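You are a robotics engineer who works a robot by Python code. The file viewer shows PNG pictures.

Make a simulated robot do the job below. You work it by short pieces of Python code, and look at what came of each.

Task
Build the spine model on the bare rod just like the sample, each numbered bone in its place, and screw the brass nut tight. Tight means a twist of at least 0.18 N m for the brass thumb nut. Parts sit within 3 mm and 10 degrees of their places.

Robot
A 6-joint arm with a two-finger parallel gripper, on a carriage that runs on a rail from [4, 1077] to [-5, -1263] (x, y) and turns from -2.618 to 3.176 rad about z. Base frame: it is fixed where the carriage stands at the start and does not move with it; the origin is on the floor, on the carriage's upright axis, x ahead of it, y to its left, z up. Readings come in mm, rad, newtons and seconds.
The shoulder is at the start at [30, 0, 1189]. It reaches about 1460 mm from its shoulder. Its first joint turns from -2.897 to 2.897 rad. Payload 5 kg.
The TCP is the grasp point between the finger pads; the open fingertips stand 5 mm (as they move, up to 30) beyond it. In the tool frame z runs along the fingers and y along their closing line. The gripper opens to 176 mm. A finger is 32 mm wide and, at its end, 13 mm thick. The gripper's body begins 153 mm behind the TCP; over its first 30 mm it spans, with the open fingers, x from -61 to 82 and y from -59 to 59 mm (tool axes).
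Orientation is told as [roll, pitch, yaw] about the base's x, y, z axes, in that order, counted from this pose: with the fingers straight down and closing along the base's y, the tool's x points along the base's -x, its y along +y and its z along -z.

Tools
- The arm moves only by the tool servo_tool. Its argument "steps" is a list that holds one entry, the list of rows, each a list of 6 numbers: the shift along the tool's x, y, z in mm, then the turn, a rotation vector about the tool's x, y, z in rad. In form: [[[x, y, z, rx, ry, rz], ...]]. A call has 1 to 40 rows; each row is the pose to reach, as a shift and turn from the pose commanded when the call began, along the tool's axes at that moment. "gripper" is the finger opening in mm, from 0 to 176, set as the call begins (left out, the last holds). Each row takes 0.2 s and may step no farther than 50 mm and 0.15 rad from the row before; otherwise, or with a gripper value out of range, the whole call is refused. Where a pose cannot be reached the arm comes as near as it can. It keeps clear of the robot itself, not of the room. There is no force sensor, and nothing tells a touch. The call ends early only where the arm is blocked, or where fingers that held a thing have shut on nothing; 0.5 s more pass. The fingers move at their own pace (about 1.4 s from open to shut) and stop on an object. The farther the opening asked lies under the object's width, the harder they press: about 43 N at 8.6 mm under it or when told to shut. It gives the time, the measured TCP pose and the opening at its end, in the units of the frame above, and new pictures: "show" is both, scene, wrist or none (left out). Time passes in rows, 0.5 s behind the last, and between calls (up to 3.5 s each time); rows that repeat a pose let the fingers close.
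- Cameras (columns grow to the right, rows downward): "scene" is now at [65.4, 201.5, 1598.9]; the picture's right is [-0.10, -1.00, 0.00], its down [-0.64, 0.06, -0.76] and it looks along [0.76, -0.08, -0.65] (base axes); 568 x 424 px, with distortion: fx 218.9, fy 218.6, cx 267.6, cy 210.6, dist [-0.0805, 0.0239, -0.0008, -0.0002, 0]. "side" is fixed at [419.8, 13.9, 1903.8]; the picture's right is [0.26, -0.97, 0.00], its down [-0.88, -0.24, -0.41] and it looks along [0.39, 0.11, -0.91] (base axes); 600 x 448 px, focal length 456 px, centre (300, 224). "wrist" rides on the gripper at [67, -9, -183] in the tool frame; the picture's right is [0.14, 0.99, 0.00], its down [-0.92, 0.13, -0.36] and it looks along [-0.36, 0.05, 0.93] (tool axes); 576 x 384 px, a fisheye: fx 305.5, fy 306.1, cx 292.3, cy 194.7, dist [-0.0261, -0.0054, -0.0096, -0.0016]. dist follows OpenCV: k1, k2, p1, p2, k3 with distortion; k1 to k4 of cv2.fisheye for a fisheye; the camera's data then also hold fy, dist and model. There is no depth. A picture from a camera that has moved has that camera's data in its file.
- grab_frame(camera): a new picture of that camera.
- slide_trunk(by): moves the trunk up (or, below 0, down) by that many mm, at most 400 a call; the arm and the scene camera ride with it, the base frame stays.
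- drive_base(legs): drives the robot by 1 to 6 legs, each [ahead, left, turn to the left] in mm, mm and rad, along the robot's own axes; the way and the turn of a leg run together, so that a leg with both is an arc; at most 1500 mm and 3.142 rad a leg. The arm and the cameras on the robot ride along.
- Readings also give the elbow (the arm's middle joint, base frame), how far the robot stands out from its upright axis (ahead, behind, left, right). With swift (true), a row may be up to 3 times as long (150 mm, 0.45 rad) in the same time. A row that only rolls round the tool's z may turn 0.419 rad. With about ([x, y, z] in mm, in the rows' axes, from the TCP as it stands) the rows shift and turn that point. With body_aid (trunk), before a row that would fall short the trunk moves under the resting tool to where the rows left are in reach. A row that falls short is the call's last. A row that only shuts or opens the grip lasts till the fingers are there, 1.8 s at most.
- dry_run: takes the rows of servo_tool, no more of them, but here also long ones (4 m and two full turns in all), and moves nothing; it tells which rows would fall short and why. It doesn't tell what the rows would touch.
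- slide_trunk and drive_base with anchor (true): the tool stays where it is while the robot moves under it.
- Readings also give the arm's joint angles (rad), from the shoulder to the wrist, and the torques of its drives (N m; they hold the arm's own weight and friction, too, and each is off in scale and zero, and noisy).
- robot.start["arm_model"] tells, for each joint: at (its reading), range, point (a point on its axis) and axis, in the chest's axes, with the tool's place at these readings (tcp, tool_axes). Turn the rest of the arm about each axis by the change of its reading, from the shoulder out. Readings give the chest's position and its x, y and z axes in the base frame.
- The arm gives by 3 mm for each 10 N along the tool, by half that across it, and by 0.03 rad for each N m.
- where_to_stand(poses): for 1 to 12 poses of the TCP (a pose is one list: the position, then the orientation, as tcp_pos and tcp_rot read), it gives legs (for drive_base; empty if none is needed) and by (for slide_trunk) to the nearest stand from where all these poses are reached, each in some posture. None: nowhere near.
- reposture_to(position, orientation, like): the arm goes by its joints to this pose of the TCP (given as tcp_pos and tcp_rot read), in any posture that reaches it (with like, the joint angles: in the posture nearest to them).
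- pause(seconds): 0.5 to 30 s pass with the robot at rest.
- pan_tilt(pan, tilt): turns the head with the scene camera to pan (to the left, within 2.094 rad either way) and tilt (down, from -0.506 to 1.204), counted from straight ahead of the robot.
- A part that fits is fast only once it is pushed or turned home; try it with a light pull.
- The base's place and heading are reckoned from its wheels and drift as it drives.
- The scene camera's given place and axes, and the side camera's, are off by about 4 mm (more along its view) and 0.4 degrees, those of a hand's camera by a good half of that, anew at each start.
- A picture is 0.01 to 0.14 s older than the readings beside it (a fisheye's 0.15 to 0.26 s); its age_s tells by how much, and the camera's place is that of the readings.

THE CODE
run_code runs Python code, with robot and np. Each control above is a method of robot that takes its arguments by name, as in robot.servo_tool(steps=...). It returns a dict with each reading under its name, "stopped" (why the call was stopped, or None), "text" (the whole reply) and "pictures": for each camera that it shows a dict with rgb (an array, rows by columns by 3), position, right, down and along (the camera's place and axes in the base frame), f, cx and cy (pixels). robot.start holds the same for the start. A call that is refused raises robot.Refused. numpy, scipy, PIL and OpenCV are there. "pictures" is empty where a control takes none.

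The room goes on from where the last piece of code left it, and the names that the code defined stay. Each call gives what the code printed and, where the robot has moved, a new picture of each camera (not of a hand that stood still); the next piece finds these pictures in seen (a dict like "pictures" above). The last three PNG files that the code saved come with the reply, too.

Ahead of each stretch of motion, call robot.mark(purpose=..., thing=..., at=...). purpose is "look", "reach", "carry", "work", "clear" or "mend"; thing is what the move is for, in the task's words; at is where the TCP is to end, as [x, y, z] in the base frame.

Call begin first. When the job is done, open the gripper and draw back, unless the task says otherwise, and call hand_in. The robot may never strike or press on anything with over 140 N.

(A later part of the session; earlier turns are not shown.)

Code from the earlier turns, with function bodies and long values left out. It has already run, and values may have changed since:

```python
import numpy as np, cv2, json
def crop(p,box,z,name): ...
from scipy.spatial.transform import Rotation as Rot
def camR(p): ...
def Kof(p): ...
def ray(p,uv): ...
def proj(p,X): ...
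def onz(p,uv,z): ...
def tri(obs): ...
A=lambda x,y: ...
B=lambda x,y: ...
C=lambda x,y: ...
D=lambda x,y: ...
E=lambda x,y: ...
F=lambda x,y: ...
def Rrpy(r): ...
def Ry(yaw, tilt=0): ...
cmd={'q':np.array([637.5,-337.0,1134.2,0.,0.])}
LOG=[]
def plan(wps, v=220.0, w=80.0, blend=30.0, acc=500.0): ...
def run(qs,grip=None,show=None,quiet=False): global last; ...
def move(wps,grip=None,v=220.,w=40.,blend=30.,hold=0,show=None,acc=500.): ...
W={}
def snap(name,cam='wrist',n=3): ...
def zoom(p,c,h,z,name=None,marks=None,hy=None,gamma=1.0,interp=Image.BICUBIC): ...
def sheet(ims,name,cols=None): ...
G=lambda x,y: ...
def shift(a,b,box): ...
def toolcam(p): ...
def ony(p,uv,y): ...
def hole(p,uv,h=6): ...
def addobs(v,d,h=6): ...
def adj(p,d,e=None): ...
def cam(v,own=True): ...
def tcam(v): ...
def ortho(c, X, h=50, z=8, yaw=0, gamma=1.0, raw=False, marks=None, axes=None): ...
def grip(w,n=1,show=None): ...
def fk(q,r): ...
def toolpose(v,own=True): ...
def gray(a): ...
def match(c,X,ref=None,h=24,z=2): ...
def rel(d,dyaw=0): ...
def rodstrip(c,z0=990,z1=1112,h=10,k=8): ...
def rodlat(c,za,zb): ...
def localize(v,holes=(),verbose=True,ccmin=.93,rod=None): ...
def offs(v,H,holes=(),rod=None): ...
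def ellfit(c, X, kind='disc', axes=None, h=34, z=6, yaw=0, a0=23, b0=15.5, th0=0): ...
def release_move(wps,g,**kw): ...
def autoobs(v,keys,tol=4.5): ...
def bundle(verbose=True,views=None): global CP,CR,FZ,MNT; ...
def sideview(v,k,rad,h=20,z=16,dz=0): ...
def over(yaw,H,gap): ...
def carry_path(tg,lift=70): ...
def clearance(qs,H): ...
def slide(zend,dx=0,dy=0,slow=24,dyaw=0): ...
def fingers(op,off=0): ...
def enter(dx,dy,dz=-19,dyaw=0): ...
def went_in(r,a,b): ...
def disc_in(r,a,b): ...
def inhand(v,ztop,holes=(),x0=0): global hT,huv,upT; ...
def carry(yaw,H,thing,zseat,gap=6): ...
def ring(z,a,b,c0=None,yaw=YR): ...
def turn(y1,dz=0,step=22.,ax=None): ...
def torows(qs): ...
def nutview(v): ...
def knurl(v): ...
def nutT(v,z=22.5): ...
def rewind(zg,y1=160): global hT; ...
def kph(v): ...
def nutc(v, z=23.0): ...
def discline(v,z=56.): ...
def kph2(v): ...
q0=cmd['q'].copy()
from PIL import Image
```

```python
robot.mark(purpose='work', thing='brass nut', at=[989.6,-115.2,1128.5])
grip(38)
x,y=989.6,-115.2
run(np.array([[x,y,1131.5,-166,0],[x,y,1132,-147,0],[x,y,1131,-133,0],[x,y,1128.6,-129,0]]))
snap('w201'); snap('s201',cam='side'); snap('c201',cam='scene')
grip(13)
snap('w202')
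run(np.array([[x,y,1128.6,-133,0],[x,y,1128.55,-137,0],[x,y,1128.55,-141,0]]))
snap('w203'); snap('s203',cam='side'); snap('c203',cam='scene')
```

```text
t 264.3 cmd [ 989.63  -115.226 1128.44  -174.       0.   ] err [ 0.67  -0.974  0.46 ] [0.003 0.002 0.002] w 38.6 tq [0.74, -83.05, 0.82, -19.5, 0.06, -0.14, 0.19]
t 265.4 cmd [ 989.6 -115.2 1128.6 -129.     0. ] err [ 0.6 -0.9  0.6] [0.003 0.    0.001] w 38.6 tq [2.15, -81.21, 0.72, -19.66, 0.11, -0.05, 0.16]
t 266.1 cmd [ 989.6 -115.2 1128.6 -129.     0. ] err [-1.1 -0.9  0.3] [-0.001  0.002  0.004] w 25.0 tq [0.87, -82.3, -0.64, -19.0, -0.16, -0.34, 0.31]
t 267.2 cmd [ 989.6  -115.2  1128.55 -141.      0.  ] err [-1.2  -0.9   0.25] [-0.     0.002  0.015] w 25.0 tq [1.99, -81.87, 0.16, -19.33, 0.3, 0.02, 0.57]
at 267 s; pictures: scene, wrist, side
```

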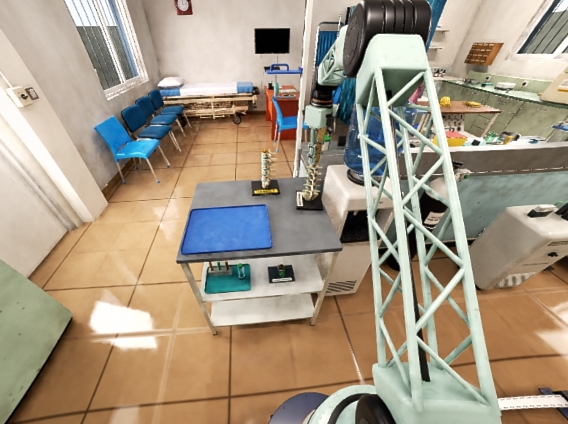

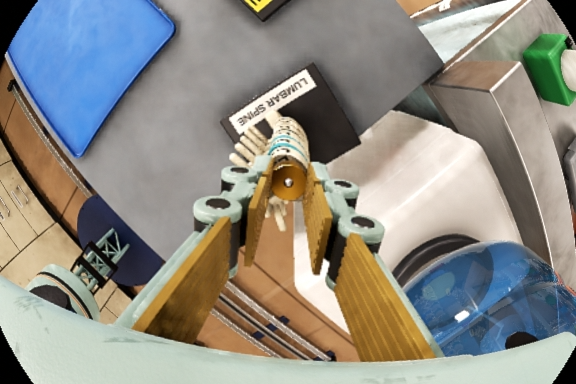

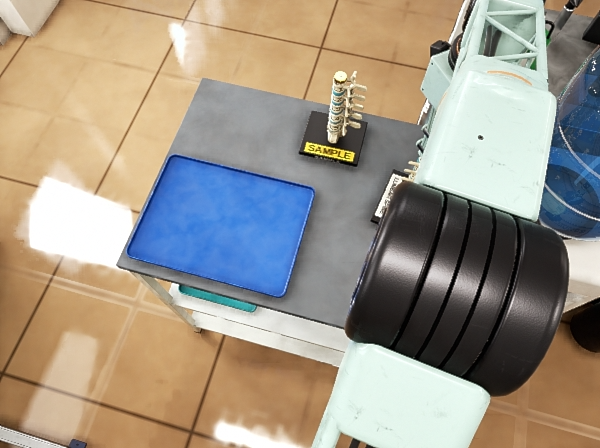

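```python
for v in ('w200','w201','w202','w203'):
    try: print(v,kph2(v))
    except Exception as e: print(v,e)
print(shift(W['s201'],W['s203'],(366,195,384,226)), shift(W['s62'],W['s203'],(366,200,378,226)))
print(shift(W['c201'],W['c203'],(292,168,326,212)), shift(W['c62'],W['c203'],(292,172,326,212)))
sheet([nutview(v) for v in ('w200','w201','w202','w203')],'a.png',2)
sheet([zoom(W[v],(310,185),32,8) for v in ('c62','c201','c203')],'b.png',3)
p0=robot.start['pictures']
print(p0.keys())
sheet([zoom(p0['side'],(400,200),90,4), zoom(W['s62'],(400,200),90,4)] if 'side' in p0 else [zoom(W['side'],(400,200),90,4), zoom(W['s62'],(400,200),90,4)],'c.png',2)
```

```text
w200 (array([-1.103, -0.416]), np.float64(23.9), np.float64(-162.0))
w201 (array([1.177, 2.682]), np.float64(12.1), np.float64(93.0))
w202 (array([-1.486, -5.535]), np.float64(2.5), np.float64(133.0))
w203 (array([-1.777, -5.215]), np.float64(4.8), np.float64(-142.0))
(array([-0.049, -0.05 ], dtype=float32), 0.9980764444986665) (array([-0.116, -0.012], dtype=float32), 0.9896307483945226)
(array([-0.012, -0.017], dtype=float32), 0.998933442497498) (array([-0.082,  0.078], dtype=float32), 0.9568225372595702)
dict_keys(['scene', 'wrist', 'side'])
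at 267 s; pictures: a.png, b.png, c.png
```

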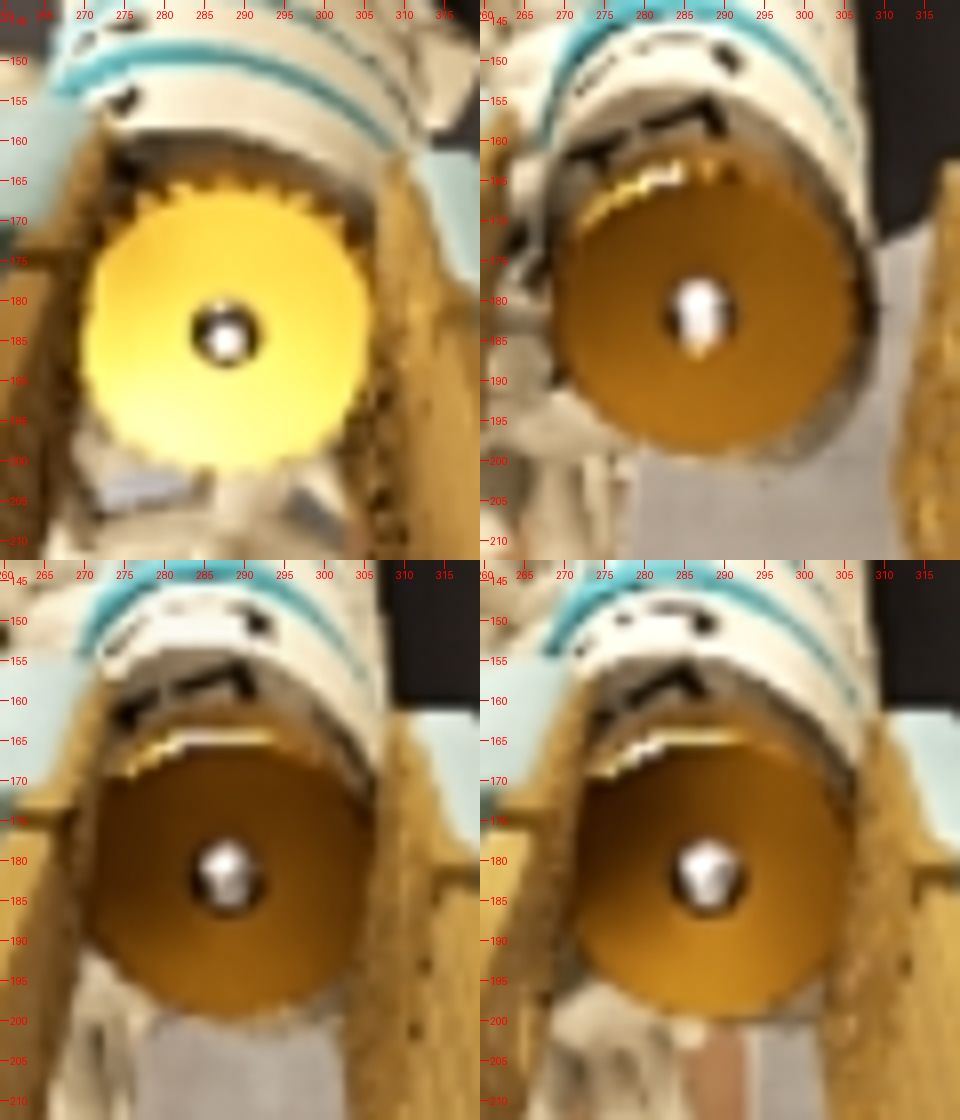

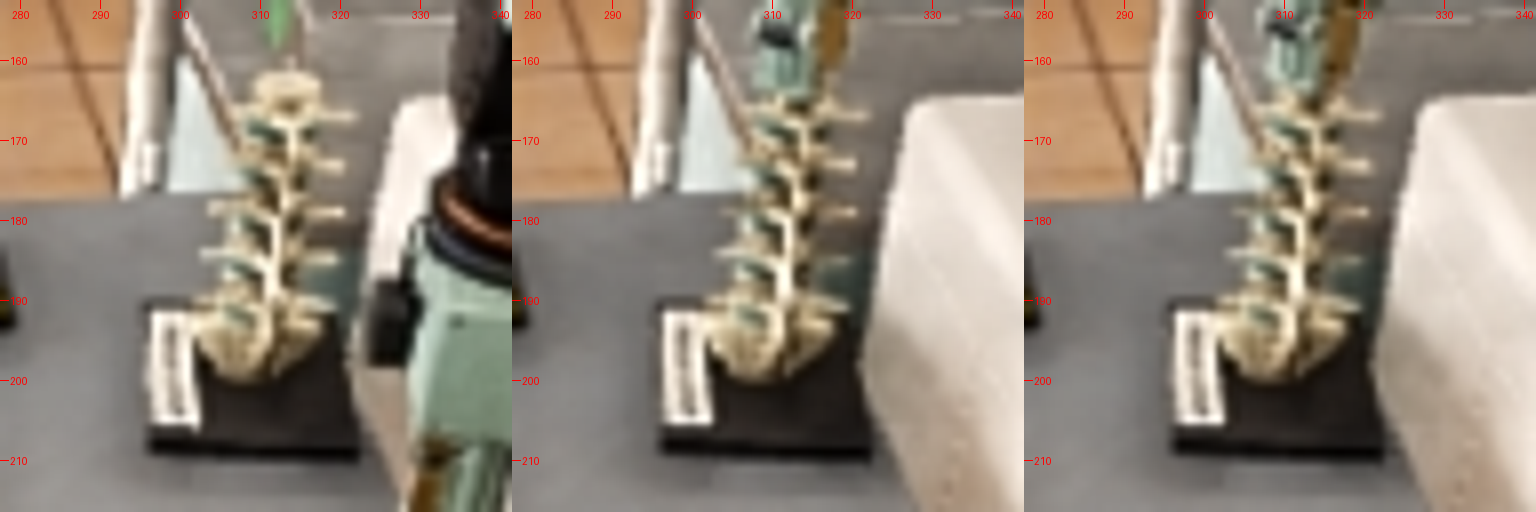

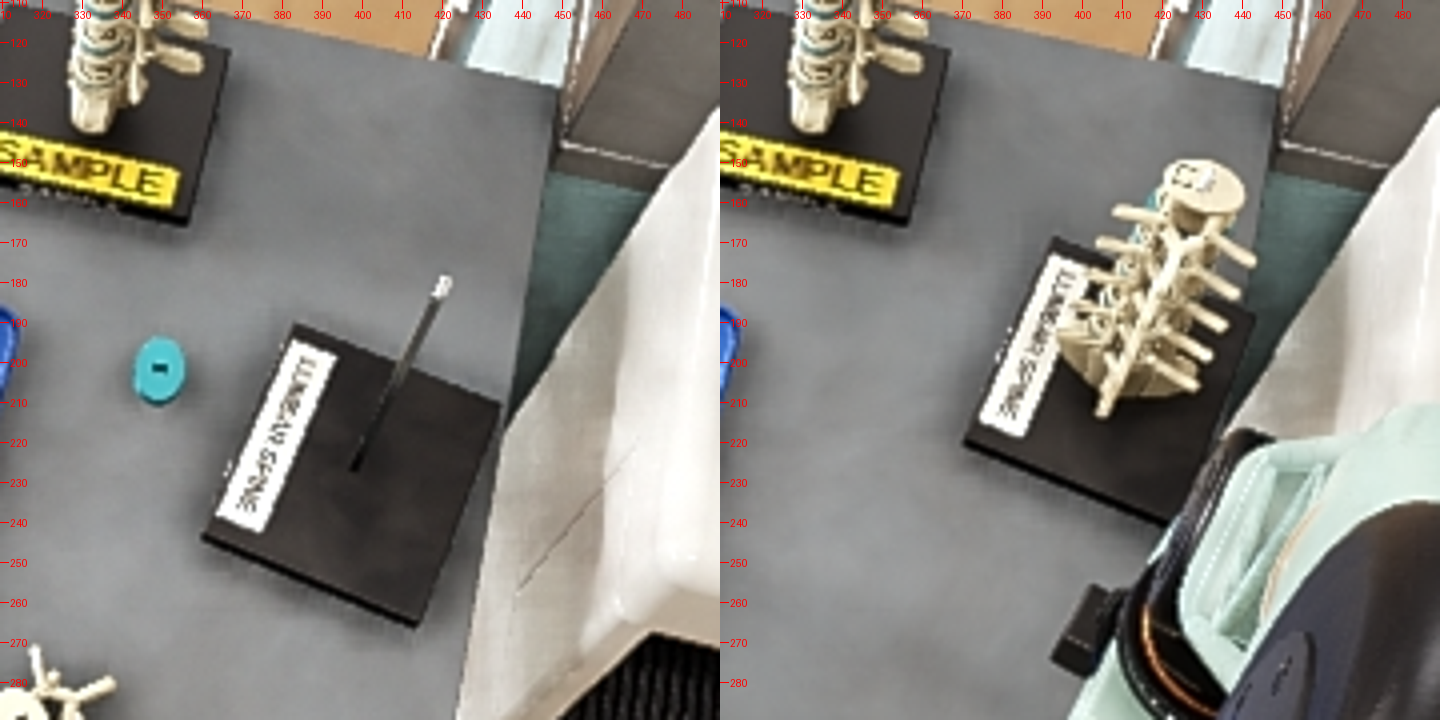

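```python
robot.mark(purpose='clear', thing='brass nut', at=[730,-215,1200])
grip(50)
move([(989.6,-115.2,1195,-141,0),(730,-215,1200,-141,0)],blend=30)
snap('w204'); snap('s204',cam='side',n=5); snap('c204',cam='scene',n=5)
zoom(W['s204'],(380,155),95,6,'a.png')
zoom(W['c204'],(290,180),45,11,'b.png')
```

```text
t 267.9 cmd [ 989.6  -115.2  1128.55 -141.      0.  ] err [-1.2  -0.9   0.35] [0.    0.003 0.006] w 49.7 tq [1.03, -81.98, 0.82, -19.47, 0.05, -0.03, 0.13]
t 270.4 cmd [ 730. -215. 1200. -141.    0.] err [ 0.1 -1.8  0.3] [ 0.002 -0.005  0.003] w 49.7 tq [0.64, -58.03, 0.42, -18.07, 0.12, -0.13, 0.09]
a.png origin 285 60 z 6
b.png origin 245 135 z 11
at 270 s; pictures: scene, wrist, side, a.png, b.png
```

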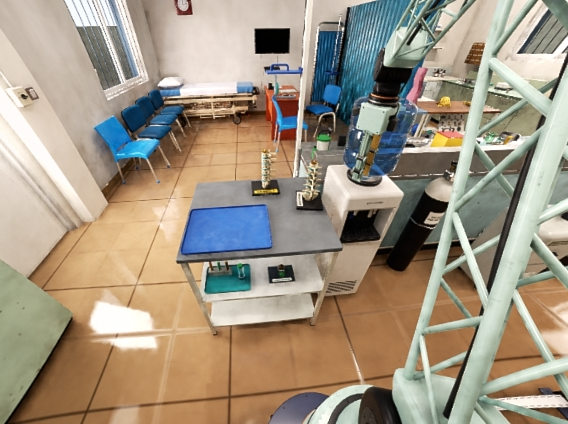

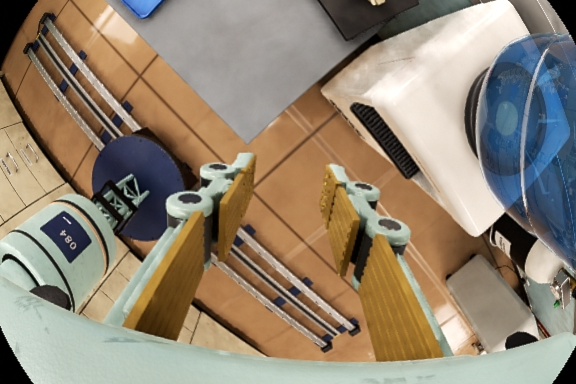

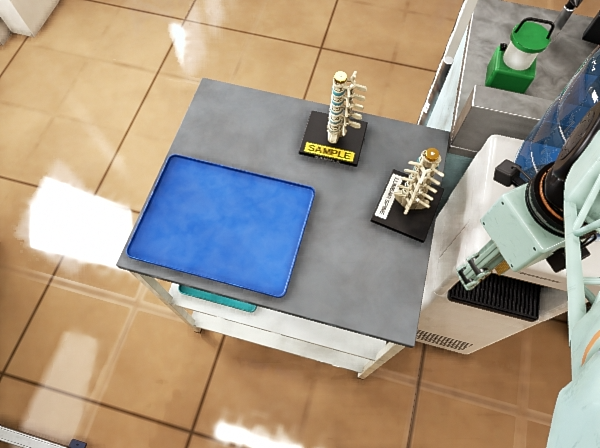

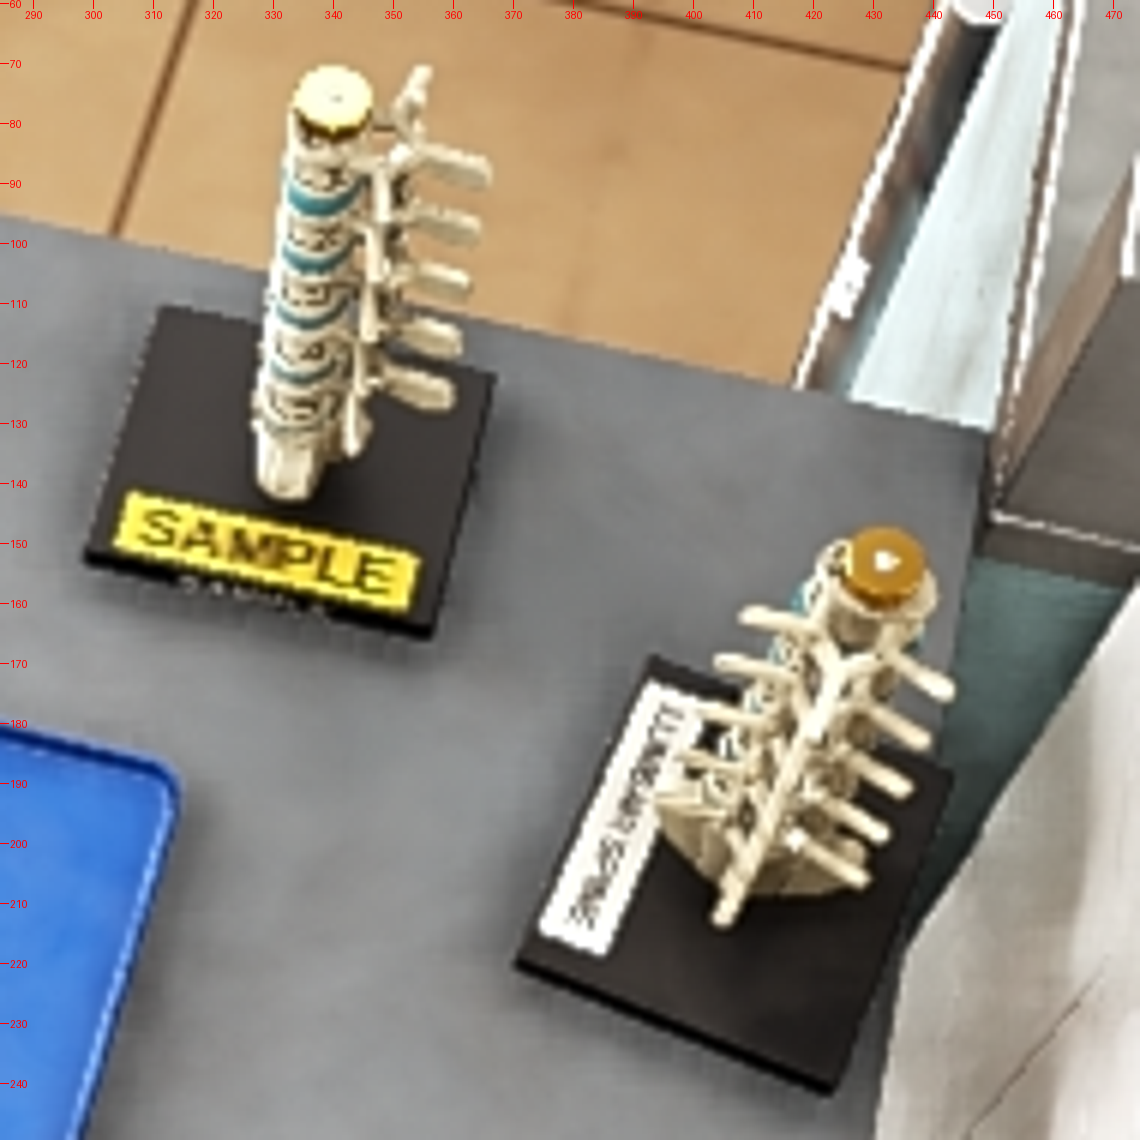

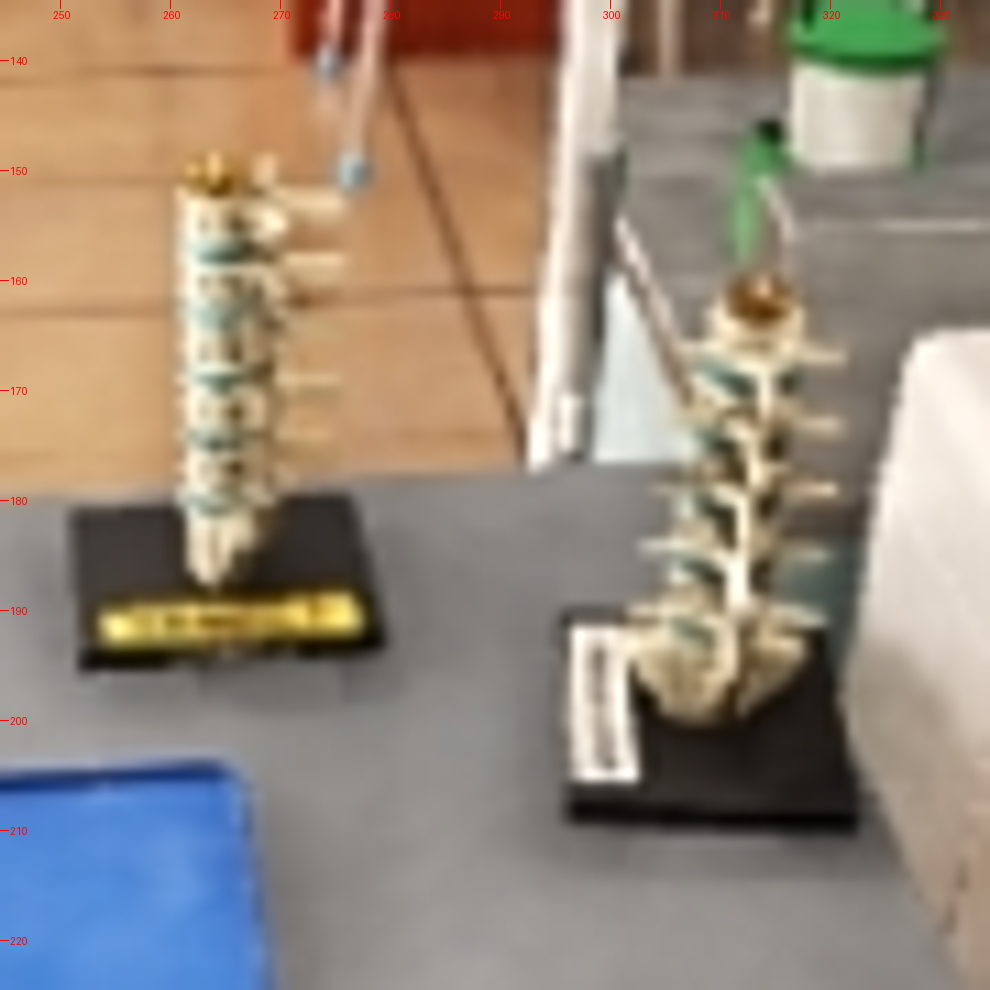

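```python
for nm,X in (('mine',[989.7,-116.1,1106.8]),('sample',[1136.9,111.1,1106.8])):
    for v in ('s204','c204'):
        print(nm,v,proj(W[v],np.array([X,np.array(X)+[0,0,5]])))
p0=robot.start['pictures']
print('sample',shift(p0['side'],W['s204'],(295,105,370,168)))
print('tray far corner',shift(p0['side'],W['s204'],(300,180,322,200)),shift(p0['side'],W['s204'],(160,150,185,165)))
print('stack',shift(W['s62'],W['s204'],(395,165,445,208)))
sheet([Image.fromarray(p0['side']['rgb']),Image.fromarray(W['s204']['rgb'])],'a.png',2)
sheet([zoom(W['s204'],(340,80),16,16),zoom(W['s204'],(431,156),16,16),zoom(W['c204'],(264,152),16,16),zoom(W['c204'],(313,163),16,16)],'b.png',2)
```

```text
mine s204 [[432.847 151.533]
 [433.497 150.187]]
mine c204 [[314.473 161.067]
 [314.61  160.126]]
sample s204 [[341.098  75.126]
 [341.283  73.544]]
sample c204 [[264.659 149.812]
 [264.651 148.919]]
sample (array([-0.016,  0.005], dtype=float32), 0.9996039621743913)
tray far corner (array([0.241, 0.046], dtype=float32), 0.894305237928126) (array([ 0.008, -0.151], dtype=float32), 0.9863514107788214)
stack (array([ 0.076, -0.101], dtype=float32), 0.9912091637368042)
at 270 s; pictures: a.png, b.png
```

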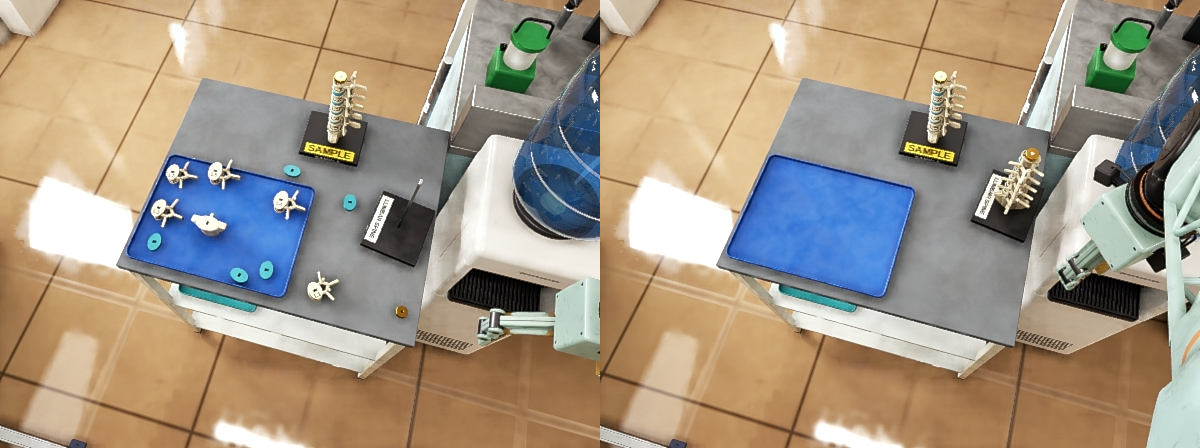

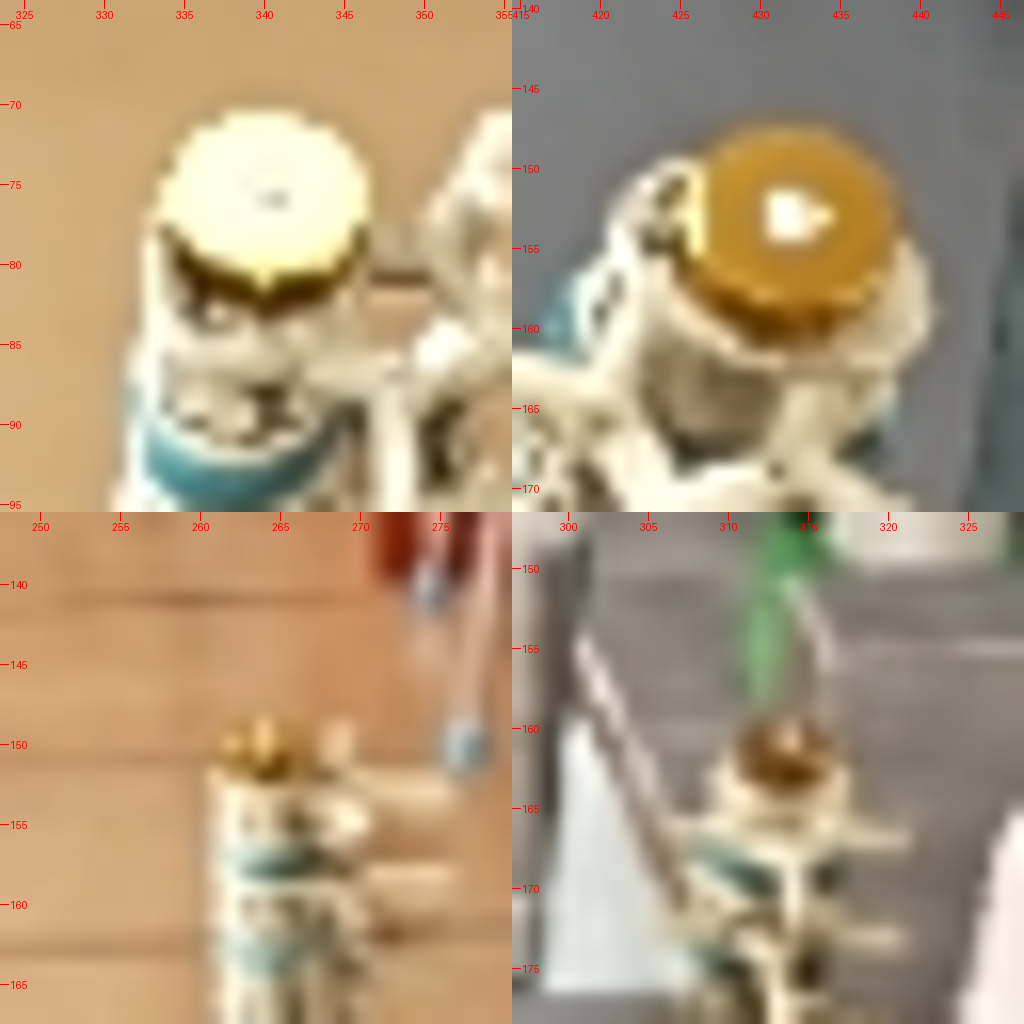

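Request:
hand_in()

```text
Handed in.
```

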